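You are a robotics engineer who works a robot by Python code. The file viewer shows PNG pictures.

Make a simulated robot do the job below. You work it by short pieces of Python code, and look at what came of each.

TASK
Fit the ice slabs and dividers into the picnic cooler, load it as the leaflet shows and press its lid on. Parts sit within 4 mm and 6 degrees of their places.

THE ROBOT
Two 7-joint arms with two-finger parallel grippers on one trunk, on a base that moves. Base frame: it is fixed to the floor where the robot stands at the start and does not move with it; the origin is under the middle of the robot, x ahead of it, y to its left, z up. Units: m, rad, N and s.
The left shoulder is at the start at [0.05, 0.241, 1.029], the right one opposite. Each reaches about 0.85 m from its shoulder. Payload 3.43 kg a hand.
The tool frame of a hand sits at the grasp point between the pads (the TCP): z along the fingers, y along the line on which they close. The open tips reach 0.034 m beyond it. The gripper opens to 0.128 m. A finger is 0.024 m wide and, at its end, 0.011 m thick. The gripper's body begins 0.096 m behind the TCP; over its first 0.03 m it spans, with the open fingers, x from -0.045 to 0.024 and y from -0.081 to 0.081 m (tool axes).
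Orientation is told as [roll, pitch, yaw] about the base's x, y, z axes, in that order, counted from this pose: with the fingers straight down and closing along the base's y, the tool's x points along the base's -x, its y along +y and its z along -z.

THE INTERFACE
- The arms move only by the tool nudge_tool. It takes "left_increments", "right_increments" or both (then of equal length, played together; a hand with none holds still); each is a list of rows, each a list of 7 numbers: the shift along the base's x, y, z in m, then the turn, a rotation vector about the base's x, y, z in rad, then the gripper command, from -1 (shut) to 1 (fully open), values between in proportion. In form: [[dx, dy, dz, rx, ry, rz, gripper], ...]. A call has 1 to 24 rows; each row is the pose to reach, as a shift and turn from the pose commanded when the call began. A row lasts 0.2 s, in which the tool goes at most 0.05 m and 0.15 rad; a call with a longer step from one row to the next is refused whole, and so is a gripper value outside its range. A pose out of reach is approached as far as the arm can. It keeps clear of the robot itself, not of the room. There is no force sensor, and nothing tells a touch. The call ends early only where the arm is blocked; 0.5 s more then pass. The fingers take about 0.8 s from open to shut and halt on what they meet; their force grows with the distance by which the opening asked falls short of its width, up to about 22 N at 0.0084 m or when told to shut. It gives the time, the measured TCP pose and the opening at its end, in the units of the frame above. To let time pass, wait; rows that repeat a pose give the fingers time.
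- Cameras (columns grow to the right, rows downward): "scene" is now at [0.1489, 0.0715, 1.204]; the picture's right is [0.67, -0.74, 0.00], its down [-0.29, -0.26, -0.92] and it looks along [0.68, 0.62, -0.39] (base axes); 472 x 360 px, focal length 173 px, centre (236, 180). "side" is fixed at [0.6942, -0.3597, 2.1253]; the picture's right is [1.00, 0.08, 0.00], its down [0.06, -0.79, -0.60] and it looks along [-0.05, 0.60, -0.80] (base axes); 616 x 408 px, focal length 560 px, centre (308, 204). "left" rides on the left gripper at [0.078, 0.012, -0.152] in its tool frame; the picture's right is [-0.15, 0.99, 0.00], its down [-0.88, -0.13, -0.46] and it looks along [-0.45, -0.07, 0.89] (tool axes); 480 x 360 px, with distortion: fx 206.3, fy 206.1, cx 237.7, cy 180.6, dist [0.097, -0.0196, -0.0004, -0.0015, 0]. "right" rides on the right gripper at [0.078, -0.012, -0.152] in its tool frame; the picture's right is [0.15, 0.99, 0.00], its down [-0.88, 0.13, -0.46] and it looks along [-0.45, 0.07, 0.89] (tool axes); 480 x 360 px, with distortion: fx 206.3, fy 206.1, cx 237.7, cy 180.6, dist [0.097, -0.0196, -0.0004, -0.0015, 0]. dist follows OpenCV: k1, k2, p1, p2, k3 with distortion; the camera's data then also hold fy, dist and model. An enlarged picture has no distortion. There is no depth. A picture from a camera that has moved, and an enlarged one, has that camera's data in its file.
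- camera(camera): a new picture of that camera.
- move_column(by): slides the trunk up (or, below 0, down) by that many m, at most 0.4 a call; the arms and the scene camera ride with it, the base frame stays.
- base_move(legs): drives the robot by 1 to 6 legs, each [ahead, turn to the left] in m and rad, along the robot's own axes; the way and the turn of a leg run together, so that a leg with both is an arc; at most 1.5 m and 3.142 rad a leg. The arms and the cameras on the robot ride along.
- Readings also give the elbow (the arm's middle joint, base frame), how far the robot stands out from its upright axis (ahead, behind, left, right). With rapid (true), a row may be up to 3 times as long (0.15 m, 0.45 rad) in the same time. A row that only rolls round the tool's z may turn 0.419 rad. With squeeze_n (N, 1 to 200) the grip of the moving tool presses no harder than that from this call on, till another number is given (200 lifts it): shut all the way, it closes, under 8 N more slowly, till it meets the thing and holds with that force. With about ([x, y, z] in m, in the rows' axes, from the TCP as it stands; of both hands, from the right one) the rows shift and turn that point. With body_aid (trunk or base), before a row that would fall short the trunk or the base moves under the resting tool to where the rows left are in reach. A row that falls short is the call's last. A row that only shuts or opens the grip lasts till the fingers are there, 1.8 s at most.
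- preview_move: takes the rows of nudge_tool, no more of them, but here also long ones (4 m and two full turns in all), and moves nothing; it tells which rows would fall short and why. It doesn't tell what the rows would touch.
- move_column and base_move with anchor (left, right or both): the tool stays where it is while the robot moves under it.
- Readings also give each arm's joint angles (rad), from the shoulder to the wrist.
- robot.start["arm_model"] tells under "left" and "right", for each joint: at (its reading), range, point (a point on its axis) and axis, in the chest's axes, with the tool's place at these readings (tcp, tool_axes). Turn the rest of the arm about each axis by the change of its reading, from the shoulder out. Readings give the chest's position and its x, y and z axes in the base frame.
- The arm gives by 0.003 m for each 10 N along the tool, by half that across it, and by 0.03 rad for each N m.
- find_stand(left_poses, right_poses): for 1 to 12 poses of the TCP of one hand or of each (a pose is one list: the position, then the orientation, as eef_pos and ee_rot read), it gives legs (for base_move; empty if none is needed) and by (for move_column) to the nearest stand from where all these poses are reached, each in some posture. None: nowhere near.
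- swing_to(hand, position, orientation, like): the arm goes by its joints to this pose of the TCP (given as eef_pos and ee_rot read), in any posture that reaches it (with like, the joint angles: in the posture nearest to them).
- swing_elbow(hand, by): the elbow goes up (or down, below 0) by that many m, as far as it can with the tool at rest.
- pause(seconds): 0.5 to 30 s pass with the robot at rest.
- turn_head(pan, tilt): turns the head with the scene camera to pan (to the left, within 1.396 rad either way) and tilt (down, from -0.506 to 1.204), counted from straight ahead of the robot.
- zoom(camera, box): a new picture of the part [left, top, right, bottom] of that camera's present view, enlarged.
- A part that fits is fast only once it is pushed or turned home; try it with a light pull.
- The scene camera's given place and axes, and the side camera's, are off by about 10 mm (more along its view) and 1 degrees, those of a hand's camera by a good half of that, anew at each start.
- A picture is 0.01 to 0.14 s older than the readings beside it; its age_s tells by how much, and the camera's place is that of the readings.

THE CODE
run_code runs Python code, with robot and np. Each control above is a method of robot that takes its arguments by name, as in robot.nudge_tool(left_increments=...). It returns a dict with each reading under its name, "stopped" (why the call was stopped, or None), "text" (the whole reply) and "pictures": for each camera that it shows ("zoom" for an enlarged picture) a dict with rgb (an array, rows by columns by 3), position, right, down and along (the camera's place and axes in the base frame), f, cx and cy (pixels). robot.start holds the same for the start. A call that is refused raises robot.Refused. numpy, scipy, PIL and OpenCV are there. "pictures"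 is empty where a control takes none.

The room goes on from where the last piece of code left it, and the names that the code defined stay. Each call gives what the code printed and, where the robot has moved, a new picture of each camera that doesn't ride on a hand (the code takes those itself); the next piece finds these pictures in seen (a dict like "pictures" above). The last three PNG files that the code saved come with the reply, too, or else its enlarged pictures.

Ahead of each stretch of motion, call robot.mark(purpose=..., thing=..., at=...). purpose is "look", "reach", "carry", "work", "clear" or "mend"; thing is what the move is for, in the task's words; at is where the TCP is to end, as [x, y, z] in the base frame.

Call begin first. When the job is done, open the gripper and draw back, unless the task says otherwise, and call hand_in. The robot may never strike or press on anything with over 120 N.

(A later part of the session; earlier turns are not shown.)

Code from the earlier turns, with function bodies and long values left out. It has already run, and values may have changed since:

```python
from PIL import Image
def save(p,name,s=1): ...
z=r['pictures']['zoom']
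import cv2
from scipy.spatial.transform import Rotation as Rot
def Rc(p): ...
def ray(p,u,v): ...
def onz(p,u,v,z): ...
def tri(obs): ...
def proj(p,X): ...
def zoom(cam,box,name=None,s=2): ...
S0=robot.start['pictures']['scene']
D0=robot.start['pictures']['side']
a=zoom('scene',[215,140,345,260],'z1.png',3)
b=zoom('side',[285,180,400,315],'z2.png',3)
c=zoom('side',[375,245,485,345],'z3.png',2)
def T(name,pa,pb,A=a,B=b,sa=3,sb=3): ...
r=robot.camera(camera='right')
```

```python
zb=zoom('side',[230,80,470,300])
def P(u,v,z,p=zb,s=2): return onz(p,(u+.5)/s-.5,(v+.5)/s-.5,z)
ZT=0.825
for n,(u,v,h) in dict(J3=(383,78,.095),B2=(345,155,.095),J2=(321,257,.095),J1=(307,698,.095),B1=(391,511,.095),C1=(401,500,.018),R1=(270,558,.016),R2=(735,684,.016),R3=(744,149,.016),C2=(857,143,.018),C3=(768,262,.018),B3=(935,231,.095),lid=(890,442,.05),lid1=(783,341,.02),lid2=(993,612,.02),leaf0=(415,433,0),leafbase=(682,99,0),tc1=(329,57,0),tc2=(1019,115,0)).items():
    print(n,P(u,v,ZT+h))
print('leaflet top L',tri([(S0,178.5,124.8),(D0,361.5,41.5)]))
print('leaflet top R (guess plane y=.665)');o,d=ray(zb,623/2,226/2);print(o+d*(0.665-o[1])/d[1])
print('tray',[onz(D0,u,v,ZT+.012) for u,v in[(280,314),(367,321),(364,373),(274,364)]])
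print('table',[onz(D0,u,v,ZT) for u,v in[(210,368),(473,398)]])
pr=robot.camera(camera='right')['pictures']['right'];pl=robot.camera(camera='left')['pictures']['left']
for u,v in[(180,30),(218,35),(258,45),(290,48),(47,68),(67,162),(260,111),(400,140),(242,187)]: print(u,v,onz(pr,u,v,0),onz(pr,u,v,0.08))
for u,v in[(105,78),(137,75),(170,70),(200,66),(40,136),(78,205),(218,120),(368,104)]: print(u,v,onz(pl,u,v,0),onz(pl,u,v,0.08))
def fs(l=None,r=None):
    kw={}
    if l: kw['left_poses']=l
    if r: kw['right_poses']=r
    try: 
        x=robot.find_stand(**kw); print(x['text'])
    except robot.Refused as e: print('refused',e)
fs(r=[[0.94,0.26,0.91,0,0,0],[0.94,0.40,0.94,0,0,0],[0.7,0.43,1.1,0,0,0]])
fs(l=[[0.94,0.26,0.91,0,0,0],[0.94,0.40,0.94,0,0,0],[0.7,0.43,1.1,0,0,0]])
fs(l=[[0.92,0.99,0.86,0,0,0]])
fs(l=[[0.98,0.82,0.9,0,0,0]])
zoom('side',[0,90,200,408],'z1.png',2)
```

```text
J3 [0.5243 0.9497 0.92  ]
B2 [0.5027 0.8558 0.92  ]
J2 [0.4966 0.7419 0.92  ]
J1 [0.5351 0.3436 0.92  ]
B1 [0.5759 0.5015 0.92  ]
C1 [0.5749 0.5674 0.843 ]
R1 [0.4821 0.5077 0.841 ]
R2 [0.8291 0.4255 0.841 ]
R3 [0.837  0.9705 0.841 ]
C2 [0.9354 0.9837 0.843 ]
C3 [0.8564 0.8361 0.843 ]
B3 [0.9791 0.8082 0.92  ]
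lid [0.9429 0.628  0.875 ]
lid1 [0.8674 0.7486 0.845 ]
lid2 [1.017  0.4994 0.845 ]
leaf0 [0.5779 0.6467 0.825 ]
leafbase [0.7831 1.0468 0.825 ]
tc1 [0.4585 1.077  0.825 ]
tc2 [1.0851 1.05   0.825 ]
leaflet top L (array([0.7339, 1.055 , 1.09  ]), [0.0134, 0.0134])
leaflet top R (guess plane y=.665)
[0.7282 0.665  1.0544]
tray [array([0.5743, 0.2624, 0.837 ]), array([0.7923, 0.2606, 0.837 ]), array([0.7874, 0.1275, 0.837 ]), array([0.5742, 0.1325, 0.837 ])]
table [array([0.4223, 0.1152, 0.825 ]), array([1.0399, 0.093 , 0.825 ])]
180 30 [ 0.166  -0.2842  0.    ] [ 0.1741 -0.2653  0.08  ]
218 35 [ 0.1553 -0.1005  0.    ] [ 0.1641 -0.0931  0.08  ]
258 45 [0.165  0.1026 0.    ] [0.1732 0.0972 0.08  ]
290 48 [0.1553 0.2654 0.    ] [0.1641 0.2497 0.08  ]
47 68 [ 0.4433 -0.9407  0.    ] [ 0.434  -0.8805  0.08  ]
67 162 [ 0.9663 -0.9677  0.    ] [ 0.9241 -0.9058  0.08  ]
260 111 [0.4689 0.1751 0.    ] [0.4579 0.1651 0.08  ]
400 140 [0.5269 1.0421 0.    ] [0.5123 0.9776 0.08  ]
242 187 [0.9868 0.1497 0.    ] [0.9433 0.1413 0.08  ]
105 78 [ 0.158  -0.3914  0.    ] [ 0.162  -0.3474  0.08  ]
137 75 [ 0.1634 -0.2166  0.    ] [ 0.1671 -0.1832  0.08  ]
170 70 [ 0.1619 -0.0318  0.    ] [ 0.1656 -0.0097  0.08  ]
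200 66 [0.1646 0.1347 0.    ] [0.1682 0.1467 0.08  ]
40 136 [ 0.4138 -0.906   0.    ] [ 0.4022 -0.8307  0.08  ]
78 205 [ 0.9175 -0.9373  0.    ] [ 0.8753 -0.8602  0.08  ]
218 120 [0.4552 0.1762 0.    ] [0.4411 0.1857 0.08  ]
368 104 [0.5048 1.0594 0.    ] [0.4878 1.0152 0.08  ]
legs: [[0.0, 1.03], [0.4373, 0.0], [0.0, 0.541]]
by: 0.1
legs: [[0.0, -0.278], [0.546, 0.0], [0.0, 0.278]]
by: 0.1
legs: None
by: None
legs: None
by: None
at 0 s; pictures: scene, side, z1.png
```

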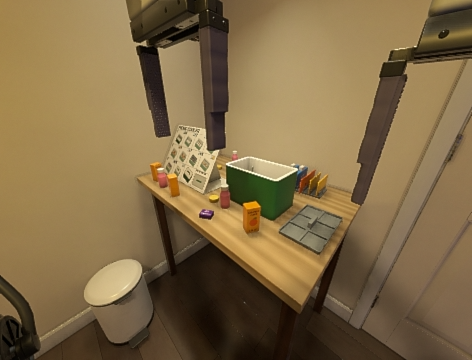

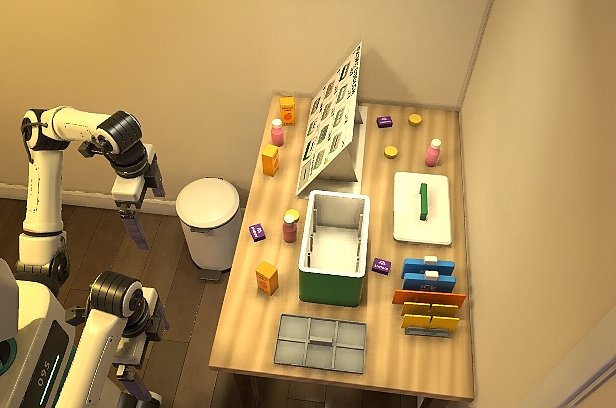

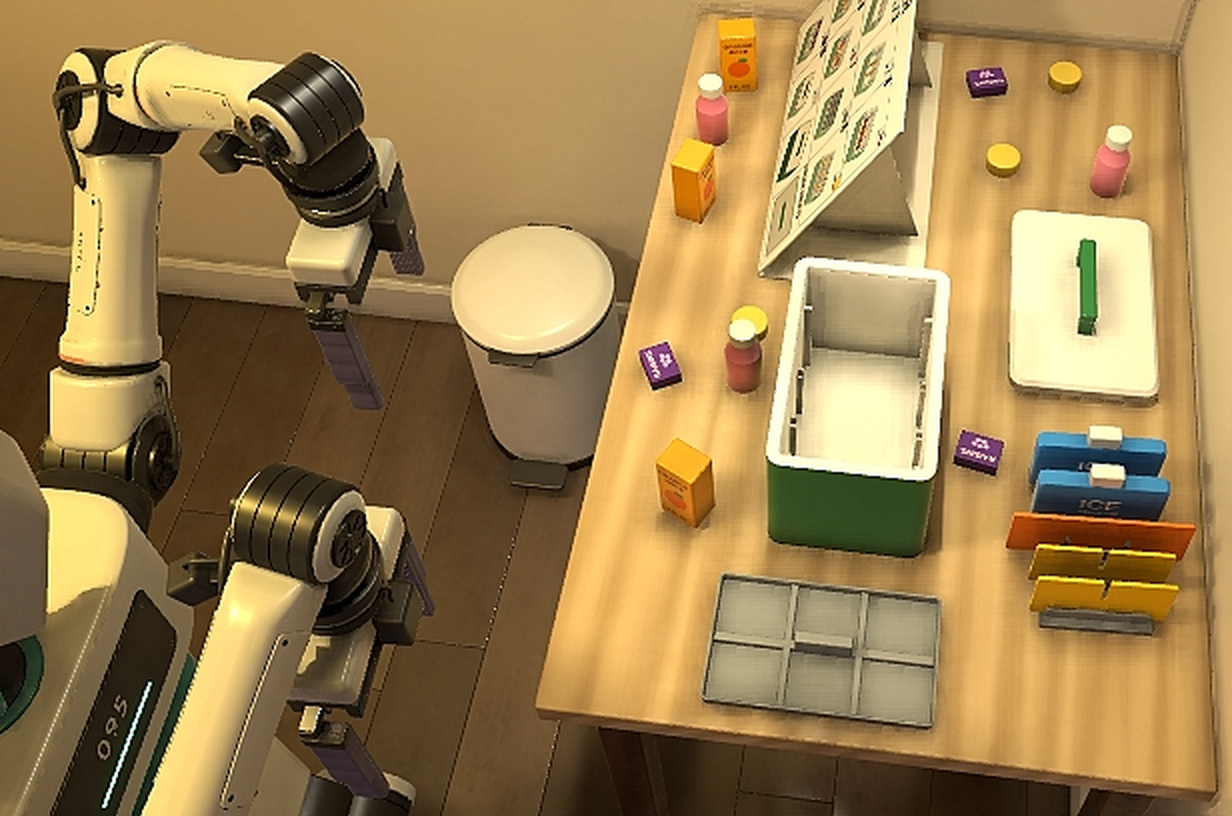

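```python
print(tri([(pr,200,33),(pl,122,77)]),tri([(pr,276,47),(pl,185,69)]))
x=robot.preview_move(right_increments=[[0.2,0,0,0,0,0,1],[0.5,0,0,0,0,0,1]]); print(x)
for p in([0.92,0.99,0.86,0,0,0],[0.98,0.82,0.9,0,0,0],[0.935,0.984,0.86,0,0,0.7],[0.935,0.984,0.86,0,-0.2,0.7],[0.935,0.984,0.86,0,-0.35,0.7],[0.935,0.984,0.86,0,-0.5,0.7],[0.856,0.836,0.86,0,0,0],[0.943,0.628,0.87,0,0,0],[0.943,0.628,0.87,0,0,1.57],[0.524,0.95,0.92,0,0,0]):
    print(p); fs(r=[p]); fs(l=[p])
zoom('left',[0,0,240,100],'z1.png',2); zoom('right',[150,0,330,70],'z2.png',2)
```

```text
(array([ 0.1878, -0.1359,  0.3368]), [0.0091, 0.0091]) (array([0.1934, 0.1372, 0.3972]), [0.0091, 0.0091])
{'stopped': None, 'text': "right hand would fall short: row 1, 2 (row 1: the arm would meet the robot's body; short by 0.096 m and 0.0 rad; no clear posture reaches the last pose from here; it does with the base 0.45 m ahead and 0.0 to the left; with body_aid the robot looks for a place from which the rows are in reach)", 'right hand would fall short': "row 1, 2 (row 1: the arm would meet the robot's body; short by 0.096 m and 0.0 rad; no clear posture reaches the last pose from here; it does with the base 0.45 m ahead and 0.0 to the left; with body_aid the robot looks for a place from which the rows are in reach)", 'pictures': {}}
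[0.92, 0.99, 0.86, 0, 0, 0]
legs: None
by: None
legs: None
by: None
[0.98, 0.82, 0.9, 0, 0, 0]
legs: None
by: None
legs: None
by: None
[0.935, 0.984, 0.86, 0, 0, 0.7]
legs: None
by: None
legs: None
by: None
[0.935, 0.984, 0.86, 0, -0.2, 0.7]
legs: None
by: None
legs: None
by: None
[0.935, 0.984, 0.86, 0, -0.35, 0.7]
legs: None
by: None
legs: [[0.0, 1.107], [0.5031, 0.0], [0.0, -1.63]]
by: 0.0
[0.935, 0.984, 0.86, 0, -0.5, 0.7]
legs: [[0.0, 1.107], [0.5031, 0.0], [0.0, 0.464]]
by: 0.0
legs: [[0.0, 1.107], [0.5031, 0.0], [0.0, -1.63]]
by: 0.0
[0.856, 0.836, 0.86, 0, 0, 0]
legs: [[0.0, 1.107], [0.5031, 0.0], [0.0, 0.464]]
by: 0.0
legs: [[0.0, 1.107], [0.5031, 0.0], [0.0, -1.63]]
by: 0.0
[0.943, 0.628, 0.87, 0, 0, 0]
legs: [[0.0, 1.107], [0.5031, 0.0], [0.0, 0.464]]
by: 0.1
legs: [[0.0, 1.03], [0.4373, 0.0], [0.0, -1.553]]
by: 0.1
[0.943, 0.628, 0.87, 0, 0, 1.57]
legs: [[0.0, 1.107], [0.5031, 0.0], [0.0, 0.464]]
by: 0.1
legs: [[0.0, 1.03], [0.4373, 0.0], [0.0, -1.553]]
by: 0.1
[0.524, 0.95, 0.92, 0, 0, 0]
legs: [[0.0, 1.25], [0.4743, 0.0], [0.0, 0.321]]
by: 0.0
legs: [[0.0, 1.19], [0.4039, 0.0], [0.0, -1.19]]
by: 0.0
at 0 s; pictures: scene, side, z1.png, z2.png
```

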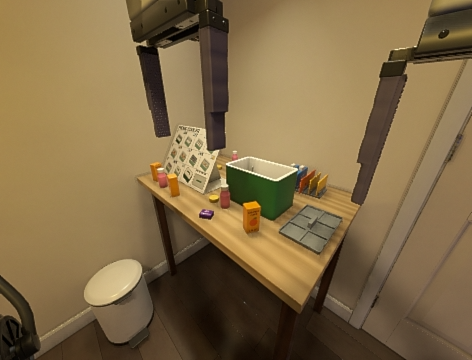

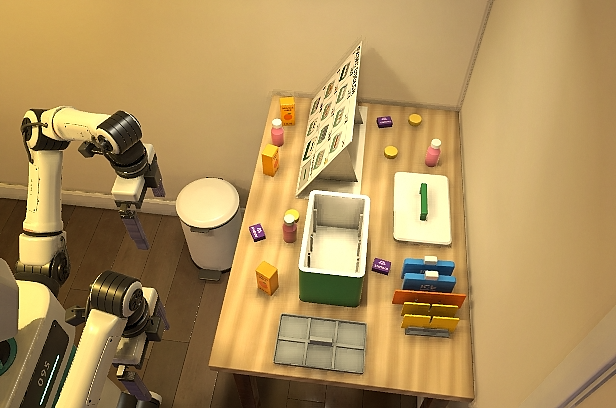

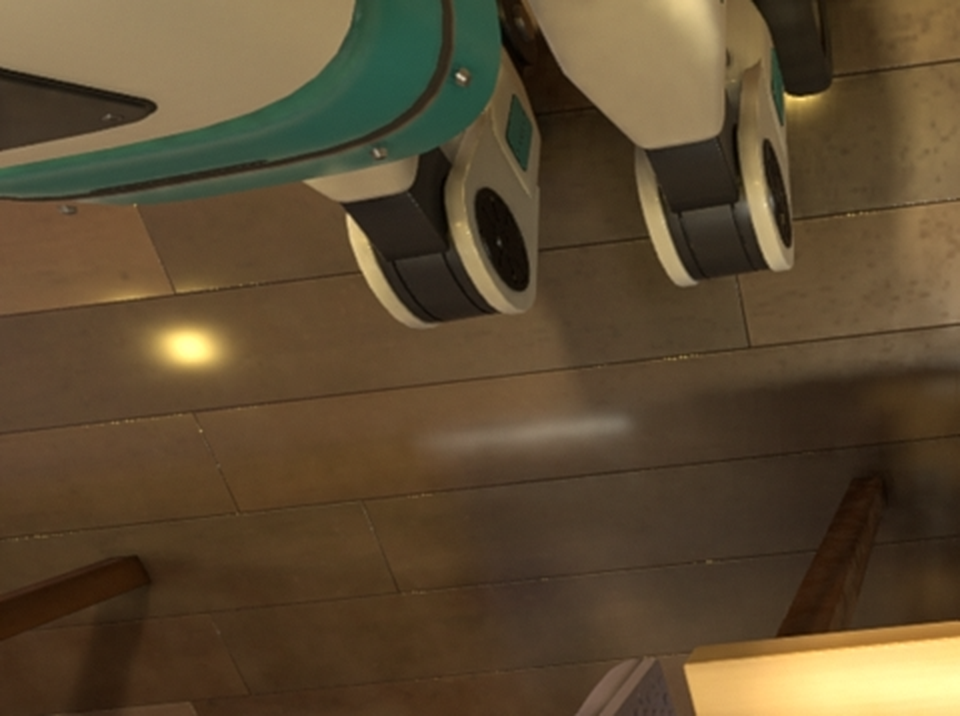

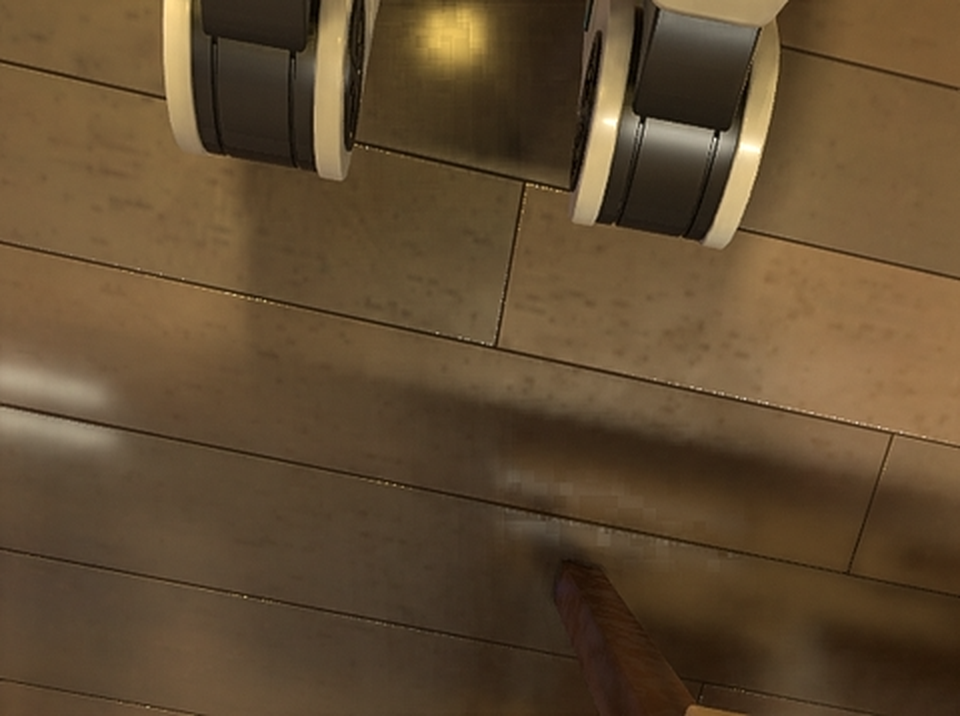

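```python
AM=robot.start['arm_model']
def fk(side,q,allp=False):
    m=AM[side];R=np.eye(3);t=np.zeros(3);pts=[];axs=[]
    for i in range(7):
        ax=np.array(m['axis'][i]);ax=ax/np.linalg.norm(ax);p=np.array(m['point'][i])
        pts.append(R@p+t);axs.append(R@ax)
        Ri=Rot.from_rotvec(ax*(q[i]-m['at'][i])).as_matrix()
        t=R@(p-Ri@p)+t;R=R@Ri
    P_=R@np.array(m['tcp'])+t;Rt=R@np.array(m['tool_axes']).T
    return (P_,Rt,np.array(pts),np.array(axs)) if allp else (P_,Rt)
R0=np.diag([-1.,1,-1])
def Rtool(rpy): return Rot.from_euler('xyz',rpy).as_matrix()@R0
def rpy_of(R): return Rot.from_matrix(R@R0).as_euler('xyz')
def Rz(a): return Rot.from_euler('z',a).as_matrix()
def ik(side,Pc,Rcst,q0,iters=60,mar=0.03,qpref=None):
    rg=np.array(AM[side]['range']);q=np.clip(np.array(q0,float),rg[:,0]+mar,rg[:,1]-mar)
    for it in range(iters):
        P_,Rt,pts,axs=fk(side,q,True)
        e=np.r_[Pc-P_,0.3*Rot.from_matrix(Rcst@Rt.T).as_rotvec()]
        if np.linalg.norm(e)<2e-4: break
        J=np.vstack([np.cross(axs,P_-pts).T,0.3*axs.T])
        free=np.ones(7,bool)
        for k in range(3):
            Jf=J*free;dq=Jf.T@np.linalg.solve(Jf@Jf.T+1e-4*np.eye(6),e)
            bad=((q>=rg[:,1]-mar-1e-9)&(dq>0))|((q<=rg[:,0]+mar+1e-9)&(dq<0))
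            if not bad.any(): break
            free&=~bad
        dq*=min(1,0.4/max(1e-9,np.abs(dq).max()))
        q=np.clip(q+dq,rg[:,0]+mar,rg[:,1]-mar)
    return q,np.linalg.norm(e)
for s in('left','right'):
    P_,Rt,pts,axs=fk(s,np.zeros(7),True);print(s,P_,'\n',pts,'\n',axs,'\n',Rt)
    for e in(0.035,0.2,0.4,0.6,1,2.513):
        q=np.zeros(7);q[3]=e;P_,Rt,pts,axs=fk(s,q,True);print(e,np.linalg.norm(pts[5]-pts[1]))
for u,v in[(197,24),(207,22)]: print('wheel',onz(pl,u,v,0.1),onz(pl,u,v,0.0))
for u,v in[(327,31),(328,52),(337,31),(337,53)]: print('pedal',onz(pl,u,v,0.02))
for u,v in[(176,160),(300,147),(478,127)]: print('edge L',onz(pl,u,v,0.825))
for u,v in[(279,138),(400,157),(478,171)]: print('edge R',onz(pr,u,v,0.825))
for u,v in[(0,81),(60,96),(100,80),(125,45)]: print('body',onz(pl,u/2,v/2,0.8),onz(pl,u/2,v/2,0.9),onz(pl,u/2,v/2,1.0))
zoom('left',[0,0,180,135],'z1.png',2); zoom('side',[0,230,200,408],'z2.png',2)
```

```text
left [ 0.0503  0.2411 -0.8461] 
 [[ 0.05    0.1768  0.    ]
 [ 0.05    0.2412  0.    ]
 [ 0.05    0.2412 -0.093 ]
 [ 0.07    0.2412 -0.31  ]
 [ 0.05    0.2412 -0.4061]
 [ 0.0501  0.2411 -0.6101]
 [ 0.0502  0.2411 -0.6651]] 
 [[ 0.     -1.      0.    ]
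 [ 1.      0.      0.0001]
 [-0.0001  0.0001  1.    ]
 [-0.     -1.      0.0001]
 [-0.0002  0.0002  1.    ]
 [-0.0001 -1.      0.0001]
 [-0.0002  0.0001  1.    ]] 
 [[-1.      0.      0.0002]
 [ 0.      1.     -0.0001]
 [-0.0002 -0.0001 -1.    ]]
0.035 0.6106659025339014
0.2 0.6109923169501728
0.4 0.6058192459701851
0.6 0.5945946880789349
1 0.5544995144282175
2.513 0.2266824869441394
right [ 0.0501 -0.2411 -0.846 ] 
 [[ 0.05   -0.1767  0.    ]
 [ 0.05   -0.2411  0.    ]
 [ 0.05   -0.2411 -0.093 ]
 [ 0.07   -0.2411 -0.31  ]
 [ 0.05   -0.2412 -0.4059]
 [ 0.05   -0.2411 -0.61  ]
 [ 0.0501 -0.2411 -0.665 ]] 
 [[ 0.     -1.      0.    ]
 [-1.      0.     -0.    ]
 [ 0.     -0.     -1.    ]
 [ 0.     -1.     -0.0001]
 [ 0.0001  0.0001 -1.    ]
 [ 0.0001 -1.     -0.0001]
 [ 0.      0.0001 -1.    ]] 
 [[-1.      0.      0.    ]
 [ 0.      1.      0.0001]
 [-0.      0.0001 -1.    ]]
0.035 0.6105627850991129
0.2 0.6108984549713202
0.4 0.6057374882208734
0.6 0.5945258916073127
1 0.5544586968348179
2.513 0.22675554736854903
wheel [0.0094 0.1761 0.1   ] [-0.0082  0.1632  0.    ]
wheel [0.0086 0.2232 0.1   ] [-0.0091  0.2142  0.    ]
pedal [0.1199 0.7969 0.02  ]
pedal [0.2078 0.8089 0.02  ]
pedal [0.1285 0.845  0.02  ]
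pedal [0.2202 0.8543 0.02  ]
edge L [0.3918 0.151  0.825 ]
edge L [0.4031 0.4608 0.825 ]
edge L [0.4188 0.8389 0.825 ]
edge R [0.4049 0.1243 0.825 ]
edge R [0.4121 0.3958 0.825 ]
edge R [0.4217 0.5712 0.825 ]
body [ 0.1159 -0.116   0.8   ] [ 0.1367 -0.0291  0.9   ] [0.1576 0.0577 1.    ]
body [ 0.133  -0.0688  0.8   ] [0.1505 0.0089 0.9   ] [0.168  0.0867 1.    ]
body [ 0.1247 -0.0238  0.8   ] [0.1439 0.0452 0.9   ] [0.163  0.1142 1.    ]
body [0.1019 0.0146 0.8   ] [0.1254 0.0762 0.9   ] [0.149  0.1378 1.    ]
at 0 s; pictures: z1.png, z2.png
```

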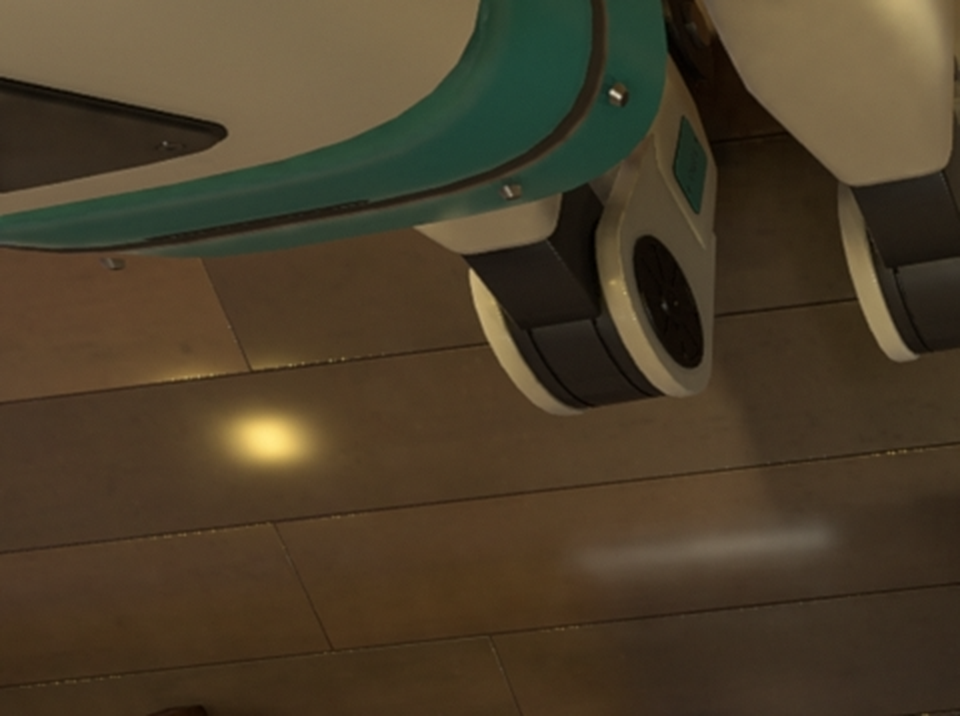

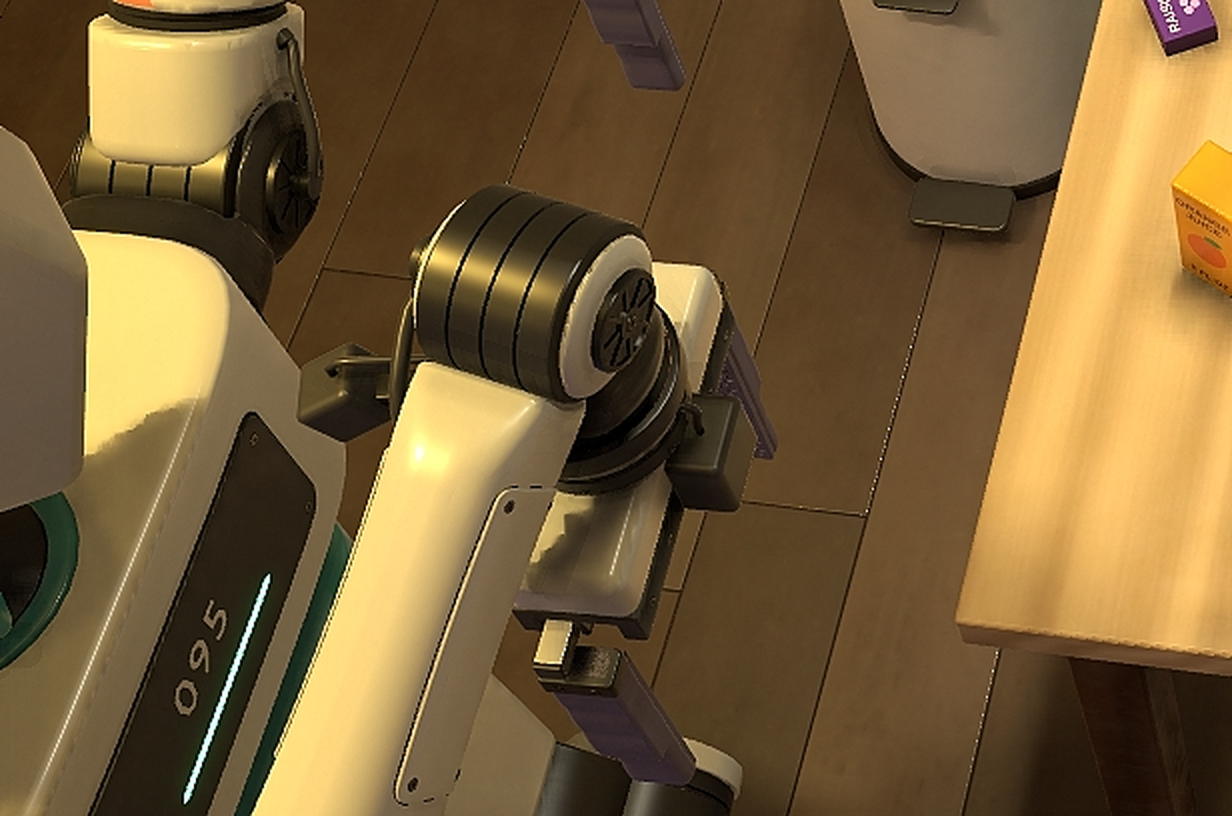

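```python
zl=zoom('left',[150,140,390,260],'z1.png',3); zr=zoom('right',[250,120,480,270],'z2.png',3)
print(tri([(pl,176.5,160.5),(pr,278.5,138.5)]), tri([(pl,176.5,160.5),(pr,278.5,138.5),(S0,301,310),(D0,210,368)]))
def stand(l=None,r=None):
    kw={}
    if l: kw['left_poses']=l
    if r: kw['right_poses']=r
    x=robot.find_stand(**kw)
    L=x.get('legs')
    if L is None or L=='None': return None
    px,py,h=BASE
    for a_,t_ in L:
        if abs(t_)<1e-6: px+=a_*np.cos(h);py+=a_*np.sin(h)
        else: px+=a_/t_*(np.sin(h+t_)-np.sin(h));py+=-a_/t_*(np.cos(h+t_)-np.cos(h))
        h+=t_
    return np.round([px,py,np.degrees(h),x['by']],3)
BASE=(0,0,0)
print(stand(r=[[0.94,0.26,0.91,0,0,0],[0.94,0.40,0.94,0,0,0],[0.7,0.43,1.1,0,0,0],[0.5,0.74,0.93,0,0,0]],l=[[0.55,0.4,0.93,0,0,0]]))
print(stand(r=[[0.94,0.26,0.91,0,0,0],[0.94,0.40,0.94,0,0,0],[0.7,0.43,1.3,0,0,0],[0.5,0.74,0.93,0,0,0]],l=[[0.55,0.4,0.93,0,0,0]]))
for xx in(0.8,0.85,0.88,0.92,0.95,1.0):
    print(xx,stand(r=[[xx,0.21,1.0,0,0,0]],l=[[xx,0.69,1.0,0,0,0]]))
```

```text
(array([0.4141, 0.1342, 0.7767]), [0.004, 0.004]) (array([0.4149, 0.1307, 0.7856]), [0.0093, 0.0023, 0.0097, 0.0014])
None
None
0.8 [0.225 0.45  0.    0.2  ]
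0.85 [0.225 0.45  0.    0.2  ]
0.88 None
0.92 None
0.95 None
1.0 None
at 0 s; pictures: scene, side, z1.png, z2.png
```

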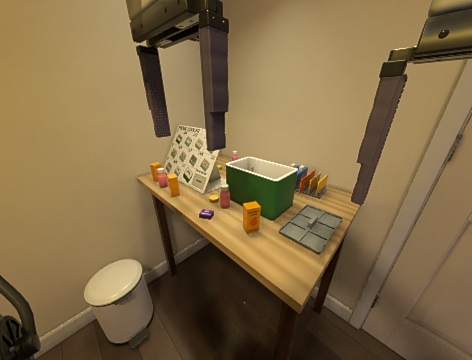

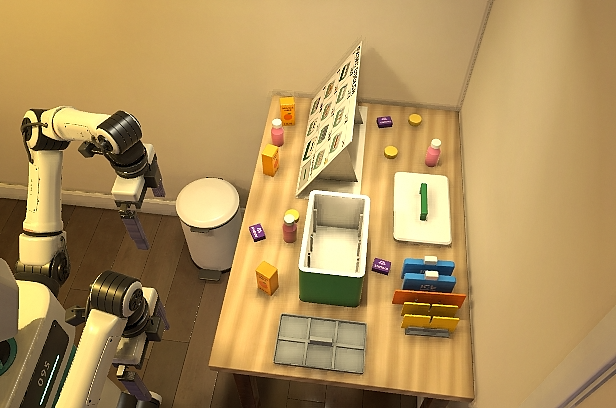

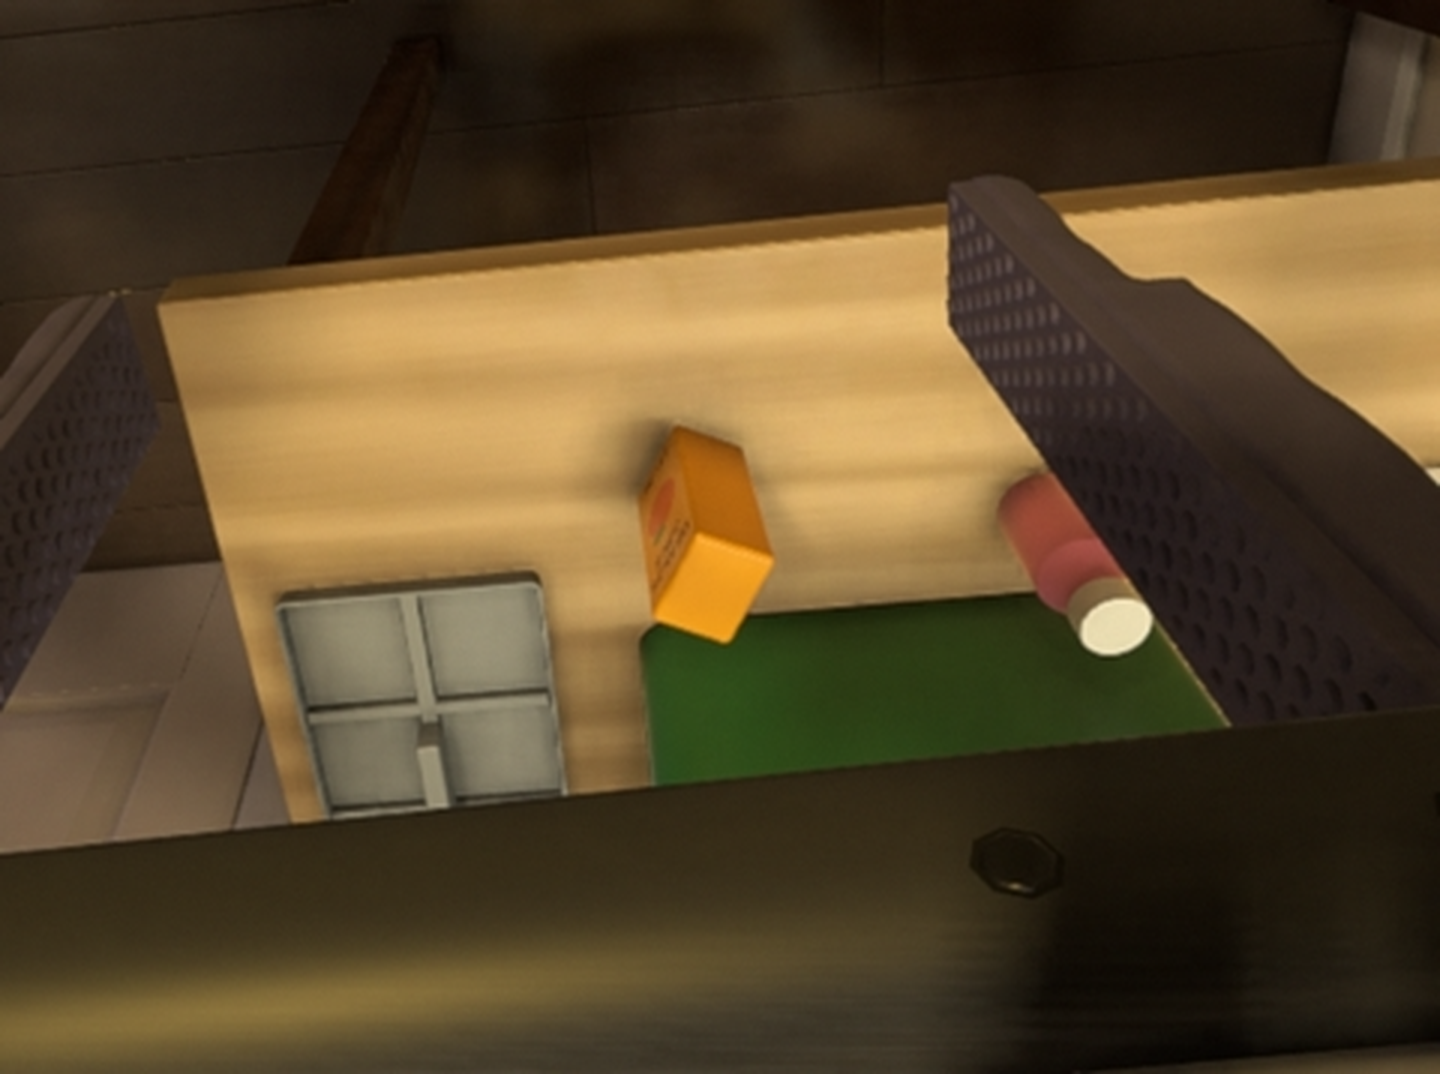

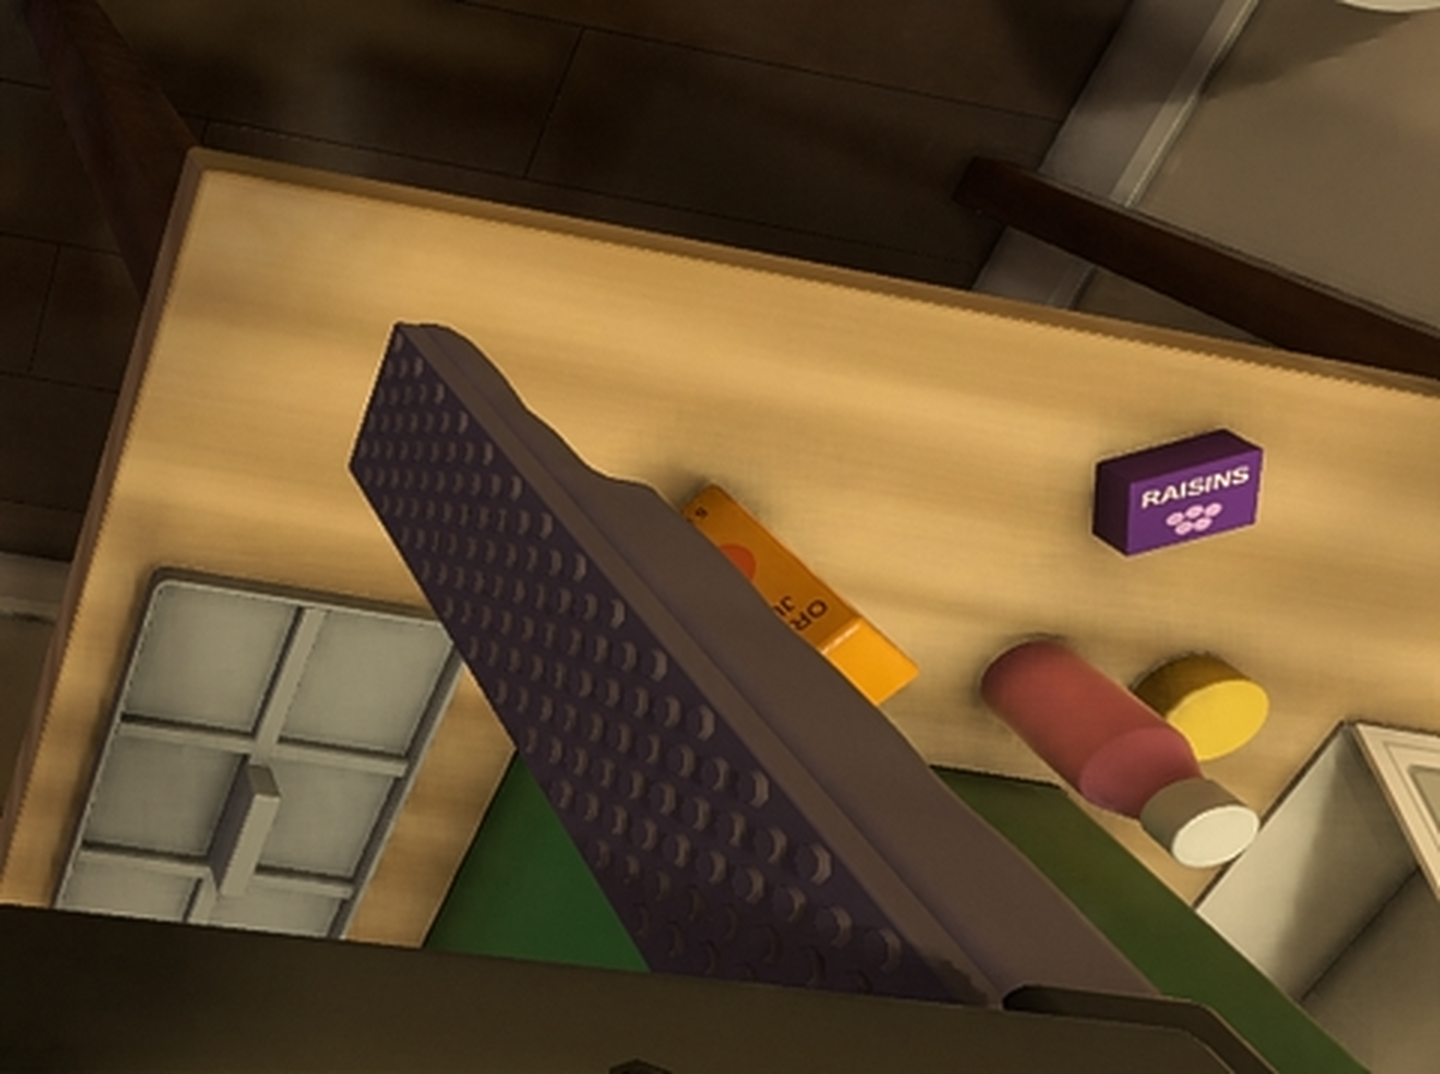

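```python
for l in ([0.45,0.8,1.1,0,0,0],[0.5,0.6,1.1,0,0,0]):
  for xx in(0.85,0.9,0.94):
    print(xx,stand(r=[[xx,0.26,0.91,0,0,0],[xx,0.40,0.94,0,0,0]],l=[l]))
def chest_of(x,y,h,z): return np.array([x,y,z]),Rz(h)
rng=np.random.default_rng(0)
def sols(side,ch,p,rpy,n=30,mar=0.05):
    c,Rch=ch;Pc=Rch.T@(np.array(p)-c);Rt=Rch.T@Rtool(rpy);rg=np.array(AM[side]['range']);out=[]
    for i in range(n):
        q,e=ik(side,Pc,Rt,rng.uniform(rg[:,0],rg[:,1]),mar=mar)
        if e<1e-3:
            pts=fk(side,q,True)[2];out.append((q,c+Rch@pts[3]))
    return out
chA=chest_of(0.225,0.45,np.radians(30),1.229)
for p,rpy in[([0.94,0.40,0.94],[0,0,1.57]),([0.94,0.40,0.94],[0,0,-1.57]),([0.94,0.40,1.12],[0,0,1.57]),([0.94,0.26,0.9],[0,0,0]),([0.7,0.54,0.94],[0,0,1.57]),([0.7,0.33,0.94],[0,0,-1.57]),([0.7,0.33,1.12],[0,0,-1.57])]:
    s=sols('right',chA,p,rpy);s.sort(key=lambda t:t[1][2]);print(p,rpy,len(s))
    for q,e in s[::max(1,len(s)//5)]: print('   ',q.round(2),e.round(3))
```

```text
0.85 [ 0.225  0.45  30.023  0.1  ]
0.9 [ 0.225  0.45  30.023  0.1  ]
0.94 [ 0.225  0.45  30.023  0.1  ]
0.85 [ 0.225  0.45  15.011  0.1  ]
0.9 None
0.94 None
[0.94, 0.4, 0.94] [0, 0, 1.57] 11
    [ 1.04  0.43 -0.27  0.87 -2.67  1.88  2.01] [0.672 0.285 1.103]
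    [ 1.1   0.54 -0.56  0.87 -2.38  1.8   2.11] [0.68  0.26  1.121]
    [ 1.37 -0.13  1.32  0.87  1.87  1.61  1.38] [0.642 0.437 1.171]
    [ 1.61 -0.12  1.89  0.87 -1.81 -1.36 -1.77] [0.648 0.438 1.235]
    [ 1.78 -0.02  2.33  0.87 -2.26 -1.18 -1.67] [0.658 0.413 1.279]
    [ 1.83  0.57 -2.5   0.87 -0.84  1.17  2.14] [0.695 0.262 1.282]
[0.94, 0.4, 0.94] [0, 0, -1.57] 20
    [ 1.03  0.34 -0.06  0.87  0.24 -1.91  1.91] [0.666 0.308 1.094]
    [ 1.23 -0.07  0.99  0.87 -0.95 -1.74  1.45] [0.643 0.42  1.136]
    [ 1.27 -0.1   1.09  0.87  2.09  1.7  -1.72] [0.642 0.426 1.147]
    [ 1.62  0.7  -1.91  0.87  1.8  -1.36  2.24] [0.698 0.232 1.234]
    [ 1.77  0.62 -2.32  0.87  2.13 -1.22  2.18] [0.697 0.25  1.268]
[0.94, 0.4, 1.12] [0, 0, 1.57] 13
    [ 1.62  0.62 -1.08  0.76  1.2  -1.95 -0.96] [0.699 0.255 1.251]
    [ 1.63  0.62 -1.12  0.76 -1.9   1.94  2.18] [0.698 0.253 1.254]
    [ 1.79  0.65 -1.55  0.76 -1.56  1.81  2.21] [0.693 0.243 1.286]
    [ 1.8  -0.1   1.57  0.76 -1.71 -1.75 -1.72] [0.646 0.426 1.3  ]
    [ 2.1   0.53 -2.47  0.76  2.31 -1.53 -1.04] [0.673 0.261 1.354]
    [2.06 0.01 2.31 0.76 0.71 1.5  1.55] [0.64  0.392 1.362]
    [2.11 0.07 2.52 0.76 0.5  1.45 1.62] [0.641 0.375 1.374]
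[0.94, 0.26, 0.9] [0, 0, 0] 17
    [ 1.08  0.15  0.98  0.96 -0.78 -1.76 -0.35] [0.656 0.35  1.094]
    [ 0.94  0.87 -0.64  0.97 -2.13  1.66 -2.74] [0.658 0.157 1.119]
    [ 1.4   1.   -1.61  0.96 -1.54  1.37 -2.66] [0.671 0.14  1.197]
    [ 1.74  0.92 -2.3   0.97  2.02 -1.16  0.43] [0.68  0.159 1.249]
    [ 1.78  0.9  -2.41  0.96 -1.04  1.12 -2.73] [0.681 0.165 1.257]
    [ 1.78  0.24  2.42  0.97 -2.35 -1.03 -0.36] [0.687 0.339 1.277]
[0.7, 0.54, 0.94] [0, 0, 1.57] 4
    [ 0.97  0.54 -0.95  1.77  1.1  -1.91 -0.06] [0.664 0.256 1.085]
    [ 0.99  0.56 -0.98  1.77  1.12 -1.89 -0.05] [0.666 0.254 1.09 ]
    [ 1.04  0.58 -1.04  1.77  1.16 -1.85 -0.04] [0.671 0.25  1.1  ]
    [ 1.29  0.66 -1.37  1.77  1.36 -1.64  0.04] [0.691 0.24  1.161]
[0.7, 0.33, 0.94] [0, 0, -1.57] 15
    [ 0.3   1.02 -0.24  2.16 -1.97  1.94 -0.38] [0.579 0.074 1.076]
    [ 1.18  1.37 -1.33  2.16 -1.72  1.49 -0.25] [0.606 0.046 1.202]
    [ 2.21  1.27 -2.49  2.16  1.56 -1.22  2.91] [0.616 0.06  1.279]
    [-0.68  2.06  0.3   2.16  1.67 -1.01  2.9 ] [0.62  0.088 1.335]
    [-0.59  2.47 -0.01  2.16  1.99 -0.6   2.75] [0.617 0.174 1.419]
[0.7, 0.33, 1.12] [0, 0, -1.57] 11
    [ 1.58  1.29 -1.13  2.09 -1.34  1.96 -0.21] [0.624 0.064 1.239]
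    [ 1.61  1.3  -1.17  2.09  1.81 -1.95  2.93] [0.623 0.063 1.241]
    [ 2.47  1.27 -2.14  2.09  1.93 -1.72  2.86] [0.6   0.051 1.305]
    [-0.3   2.    0.54  2.09 -1.11  1.54 -0.36] [0.578 0.055 1.357]
    [-0.1   2.32  0.16  2.09  2.25 -1.25  2.59] [0.537 0.092 1.44 ]
    [ 2.78 -0.34  2.52  2.09  0.58  1.02 -1.91] [0.447 0.407 1.5  ]
at 0 s; pictures: scene, side
```

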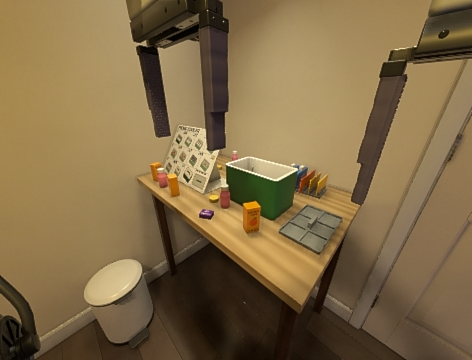

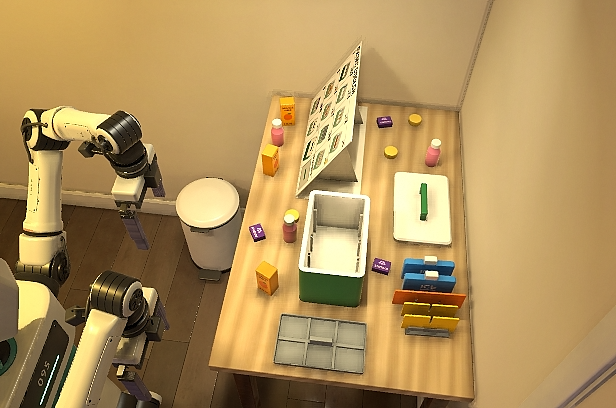

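```python
LOG=[]
ST={k:v for k,v in robot.start.items() if k not in('pictures','arm_model')}
def upd(r,show=True):
    ST.update({k:v for k,v in r.items() if k!='pictures'}); LOG.append({k:v for k,v in r.items() if k!='pictures'})
    if show: print(r['text'])
    return r
# keep the start views for later calibration
V={}
V['s0_a']=a;V['d_b']=b;V['d_c']=c;V['l0']=zl;V['r0']=zr;V['d_w']=zb
robot.mark(purpose='reach',thing='ice slab',at=[0.94,0.36,0.95])
upd(robot.move_column(by=0.2))
th=np.arctan2(0.45,0.222)
upd(robot.base_move(legs=[[0,th],[np.hypot(0.45,0.222),0],[0,np.radians(30)-th]]))
upd(robot.turn_head(pan=-0.4,tilt=0.85))
```

```text
clock: 3.0
left_eef_pos: [0.3005, 0.3215, 1.3655]
left_ee_rot: [-0.001, -0.002, 0.0]
left_width: 0.1281
left_joint angles: [-0.012, 2.368, 0.695, 1.585, -0.644, 2.011, -2.595]
left_elbow: [0.066, 0.4487, 1.4576]
right_eef_pos: [0.3703, 0.0276, 1.3197]
right_ee_rot: [-0.002, -0.001, -0.001]
right_width: 0.128
right_joint angles: [2.217, 0.023, -1.332, 1.162, -1.023, 2.009, -1.796]
right_elbow: [0.2966, -0.2293, 1.4207]
trunk travel left (down, up): [-0.4, 0.001]
robot x, y, heading: [0.0022, -0.0025, -0.003]
stands out: [0.417, 0.28, 0.522, 0.296]
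chest position: [0.0008, -0.0004, 1.2286]
chest axes: [[1.0, 0.0, -0.0001], [0.0, 1.0, 0.0], [0.0001, 0.0, 1.0]]
head pan, tilt: [0.737, 0.407]
clock: 10.4
left_eef_pos: [0.2945, 0.8737, 1.3661]
left_ee_rot: [0.001, 0.0, 0.555]
left_width: 0.1281
left_joint angles: [-0.014, 2.37, 0.695, 1.585, -0.644, 2.012, -2.595]
left_elbow: [0.0326, 0.8562, 1.4588]
right_eef_pos: [0.5091, 0.6611, 1.3206]
right_ee_rot: [0.001, 0.002, 0.552]
right_width: 0.128
right_joint angles: [2.217, 0.019, -1.33, 1.157, -1.025, 2.011, -1.799]
right_elbow: [0.5749, 0.4027, 1.4189]
trunk travel left (down, up): [-0.4, 0.001]
robot x, y, heading: [0.2078, 0.438, 0.555]
stands out: [0.417, 0.28, 0.523, 0.295]
chest position: [0.2084, 0.4426, 1.2282]
chest axes: [[0.8507, 0.5256, 0.0002], [-0.5256, 0.8507, -0.0005], [-0.0004, 0.0003, 1.0]]
head pan, tilt: [0.737, 0.407]
clock: 12.2
left_eef_pos: [0.2953, 0.874, 1.3652]
left_ee_rot: [0.001, -0.001, 0.553]
left_width: 0.1281
left_joint angles: [-0.014, 2.37, 0.696, 1.585, -0.644, 2.011, -2.595]
left_elbow: [0.031, 0.858, 1.4602]
right_eef_pos: [0.5106, 0.6624, 1.3214]
right_ee_rot: [0.001, 0.002, 0.552]
right_width: 0.128
right_joint angles: [2.217, 0.019, -1.33, 1.157, -1.025, 2.012, -1.799]
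right_elbow: [0.5749, 0.4027, 1.4189]
trunk travel left (down, up): [-0.4, 0.001]
robot x, y, heading: [0.2078, 0.438, 0.555]
stands out: [0.417, 0.28, 0.522, 0.296]
chest position: [0.2088, 0.4423, 1.2282]
chest axes: [[0.851, 0.5252, 0.0], [-0.5252, 0.851, 0.0], [0.0, 0.0, 1.0]]
head pan, tilt: [-0.401, 0.852]
at 12 s; pictures: scene, side
```

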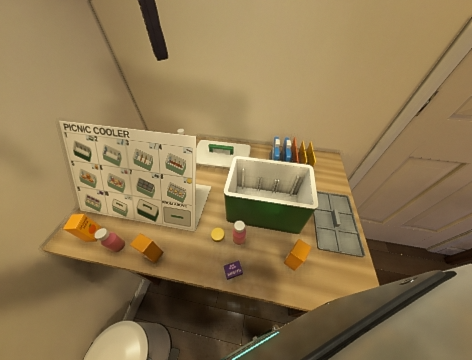

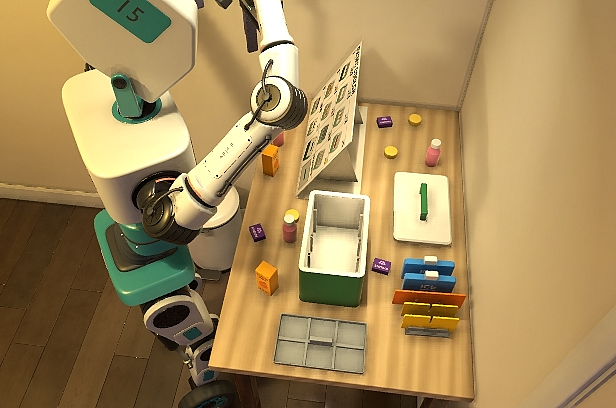

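```python
S1=seen['scene'];print({k:v for k,v in S1.items() if k!='rgb'})
def mosaic(cam,x0,y0,x1,y1,s=6):
    """stitch 6x zooms into one big undistorted picture with own f,cx,cy"""
    W,H={'scene':(472,360),'side':(616,408),'left':(480,360),'right':(480,360)}[cam]
    bw,bh=W//s,H//s
    tiles=[]
    ys=list(range(y0,max(y0+1,y1-bh),bh-4))+[y1-bh]; xs=list(range(x0,max(x0+1,x1-bw),bw-4))+[x1-bw]
    for y in sorted(set(ys)):
        for x in sorted(set(xs)):
            tiles.append(robot.zoom(camera=cam,box=[x,y,x+bw,y+bh])['pictures']['zoom'])
    return tiles
t=mosaic('scene',56,116,200,232)
for p in t: print(p['f'],p['cx'],p['cy'],p['rgb'].shape,p['position'],p['right'],p['along'])
t2=mosaic('right',200,100,360,160)
for p in t2: print({k:v for k,v in p.items() if k!='rgb'})
```

```text
{'position': array([0.3551, 0.4923, 1.3596]), 'right': array([ 0.1514, -0.9885,  0.    ]), 'down': array([-0.7436, -0.1139, -0.6589]), 'along': array([ 0.6513,  0.0998, -0.7522]), 'f': 173.1, 'cx': 236.0, 'cy': 180.0, 'age_s': 0.03}
1038.9 1082.0 384.0 (360, 472, 3) [0.3551 0.4923 1.3596] [ 0.1514 -0.9885  0.    ] [ 0.6513  0.0998 -0.7522]
1038.9 686.0 384.0 (360, 472, 3) [0.3551 0.4923 1.3596] [ 0.1514 -0.9885  0.    ] [ 0.6513  0.0998 -0.7522]
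1038.9 1082.0 48.0 (360, 472, 3) [0.3551 0.4923 1.3596] [ 0.1514 -0.9885  0.    ] [ 0.6513  0.0998 -0.7522]
1038.9 686.0 48.0 (360, 472, 3) [0.3551 0.4923 1.3596] [ 0.1514 -0.9885  0.    ] [ 0.6513  0.0998 -0.7522]
{'position': array([0.4505, 0.6103, 1.473 ]), 'right': array([-0.6447,  0.7645, -0.0003]), 'down': array([0.6798, 0.5733, 0.4574]), 'along': array([ 0.3498,  0.2947, -0.8893]), 'f': 1242.8, 'cx': 225.9, 'cy': 480.5, 'age_s': 0.026}
{'position': array([0.4505, 0.6103, 1.473 ]), 'right': array([-0.6447,  0.7645, -0.0003]), 'down': array([0.6798, 0.5733, 0.4574]), 'along': array([ 0.3498,  0.2947, -0.8893]), 'f': 1246.4, 'cx': -222.2, 'cy': 479.4, 'age_s': 0.026}
{'position': array([0.4505, 0.6103, 1.473 ]), 'right': array([-0.6447,  0.7645, -0.0003]), 'down': array([0.6798, 0.5733, 0.4574]), 'along': array([ 0.3498,  0.2947, -0.8893]), 'f': 1246.4, 'cx': -245.2, 'cy': 479.0, 'age_s': 0.026}
at 12 s; pictures: 075_zoom.png, 076_zoom.png, 077_zoom.png
```

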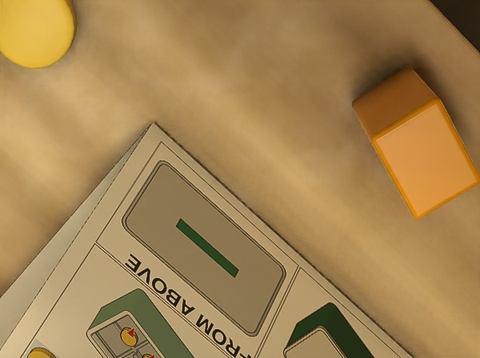

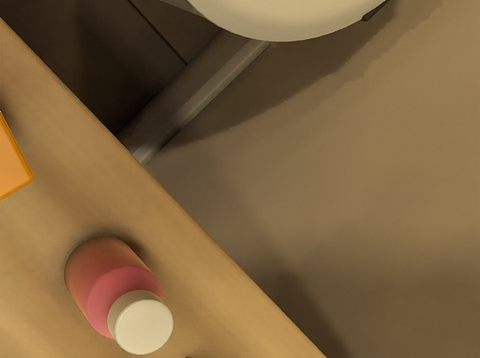

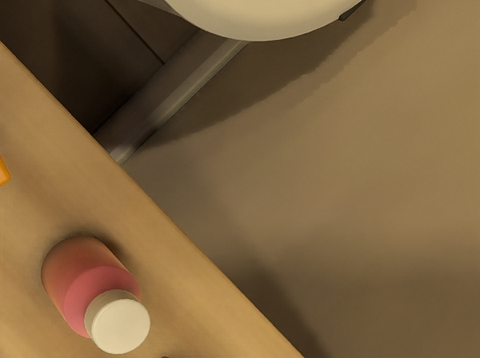

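```python
import time, pickle
SZ={'scene':(472,360),'side':(616,408),'left':(480,360),'right':(480,360)}
F0={'scene':173.15,'side':560.5,'left':206.3,'right':206.3}
def big(cam,box,s=6):
    W,H=SZ[cam];x0,y0,x1,y1=[int(v) for v in box];x0=max(0,x0);y0=max(0,y0);x1=min(W,x1);y1=min(H,y1)
    bw,bh=int(W//s),int(H//s)
    ov=4 if cam in('scene','side') else 10
    nx=max(1,int(np.ceil((x1-x0-ov)/(bw-ov))));ny=max(1,int(np.ceil((y1-y0-ov)/(bh-ov))))
    xs=np.linspace(x0,max(x0,x1-bw),nx).round().astype(int);ys=np.linspace(y0,max(y0,y1-bh),ny).round().astype(int)
    tl=[robot.zoom(camera=cam,box=[int(min(x,W-bw)),int(min(y,H-bh)),int(min(x,W-bw)+bw),int(min(y,H-bh)+bh)])['pictures']['zoom'] for y in ys for x in xs]
    f=F0[cam]*s
    u0=min(-p['cx']/p['f'] for p in tl)*f;u1=max((W-p['cx'])/p['f'] for p in tl)*f
    v0=min(-p['cy']/p['f'] for p in tl)*f;v1=max((H-p['cy'])/p['f'] for p in tl)*f
    w,h=int(round(u1-u0)),int(round(v1-v0));acc=np.zeros((h,w,3),np.float32);wt=np.zeros((h,w),np.float32)
    yy,xx=np.mgrid[0:H,0:W];fe=np.minimum(np.minimum(xx,W-1-xx),np.minimum(yy,H-1-yy)).astype(np.float32);fe=np.clip(fe-1,0.001,12)
    for p in tl:
        k=f/p['f'];M=np.array([[k,0,k*(0.5-p['cx'])-u0-0.5],[0,k,k*(0.5-p['cy'])-v0-0.5]])
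        im=cv2.warpAffine(p['rgb'].astype(np.float32),M,(w,h),flags=cv2.INTER_CUBIC,borderMode=cv2.BORDER_REPLICATE);ww=cv2.warpAffine(fe,M,(w,h))
        acc+=im*ww[...,None];wt+=ww
    rgb=np.clip(acc/np.maximum(wt,1e-6)[...,None],0,255).astype(np.uint8)
    p=tl[0]
    # cx,cy in array-index convention (pixel centre = integer)
    return dict(rgb=rgb,position=p['position'],right=p['right'],down=p['down'],along=p['along'],f=f,cx=-u0-0.5,cy=-v0-0.5,cam=cam,st=dict(ST),valid=wt>0)
t0=time.time()
V['s1']=big('scene',[40,112,372,290]);print(time.time()-t0,V['s1']['rgb'].shape)
p=V['s1']
def raw2big(p,u,v):
    W,H=SZ[p['cam']];k=p['f']/F0[p['cam']];return np.array([(u-W/2)*k+p['cx'],(v-H/2)*k+p['cy']])
src=np.float32([raw2big(p,*q) for q in[(59,121),(196,135),(195,231),(80,209)]])
Hm=cv2.getPerspectiveTransform(src,np.float32([[20,20],[1780,20],[1780,1400],[20,1400]]))
Image.fromarray(cv2.warpPerspective(p['rgb'],Hm,(1800,1420),flags=cv2.INTER_CUBIC)).save('z1.png')
save(p,'z2.png')
```

```text
16.551247358322144 (1068, 1996, 3)
at 12 s; pictures: z1.png, z2.png
```

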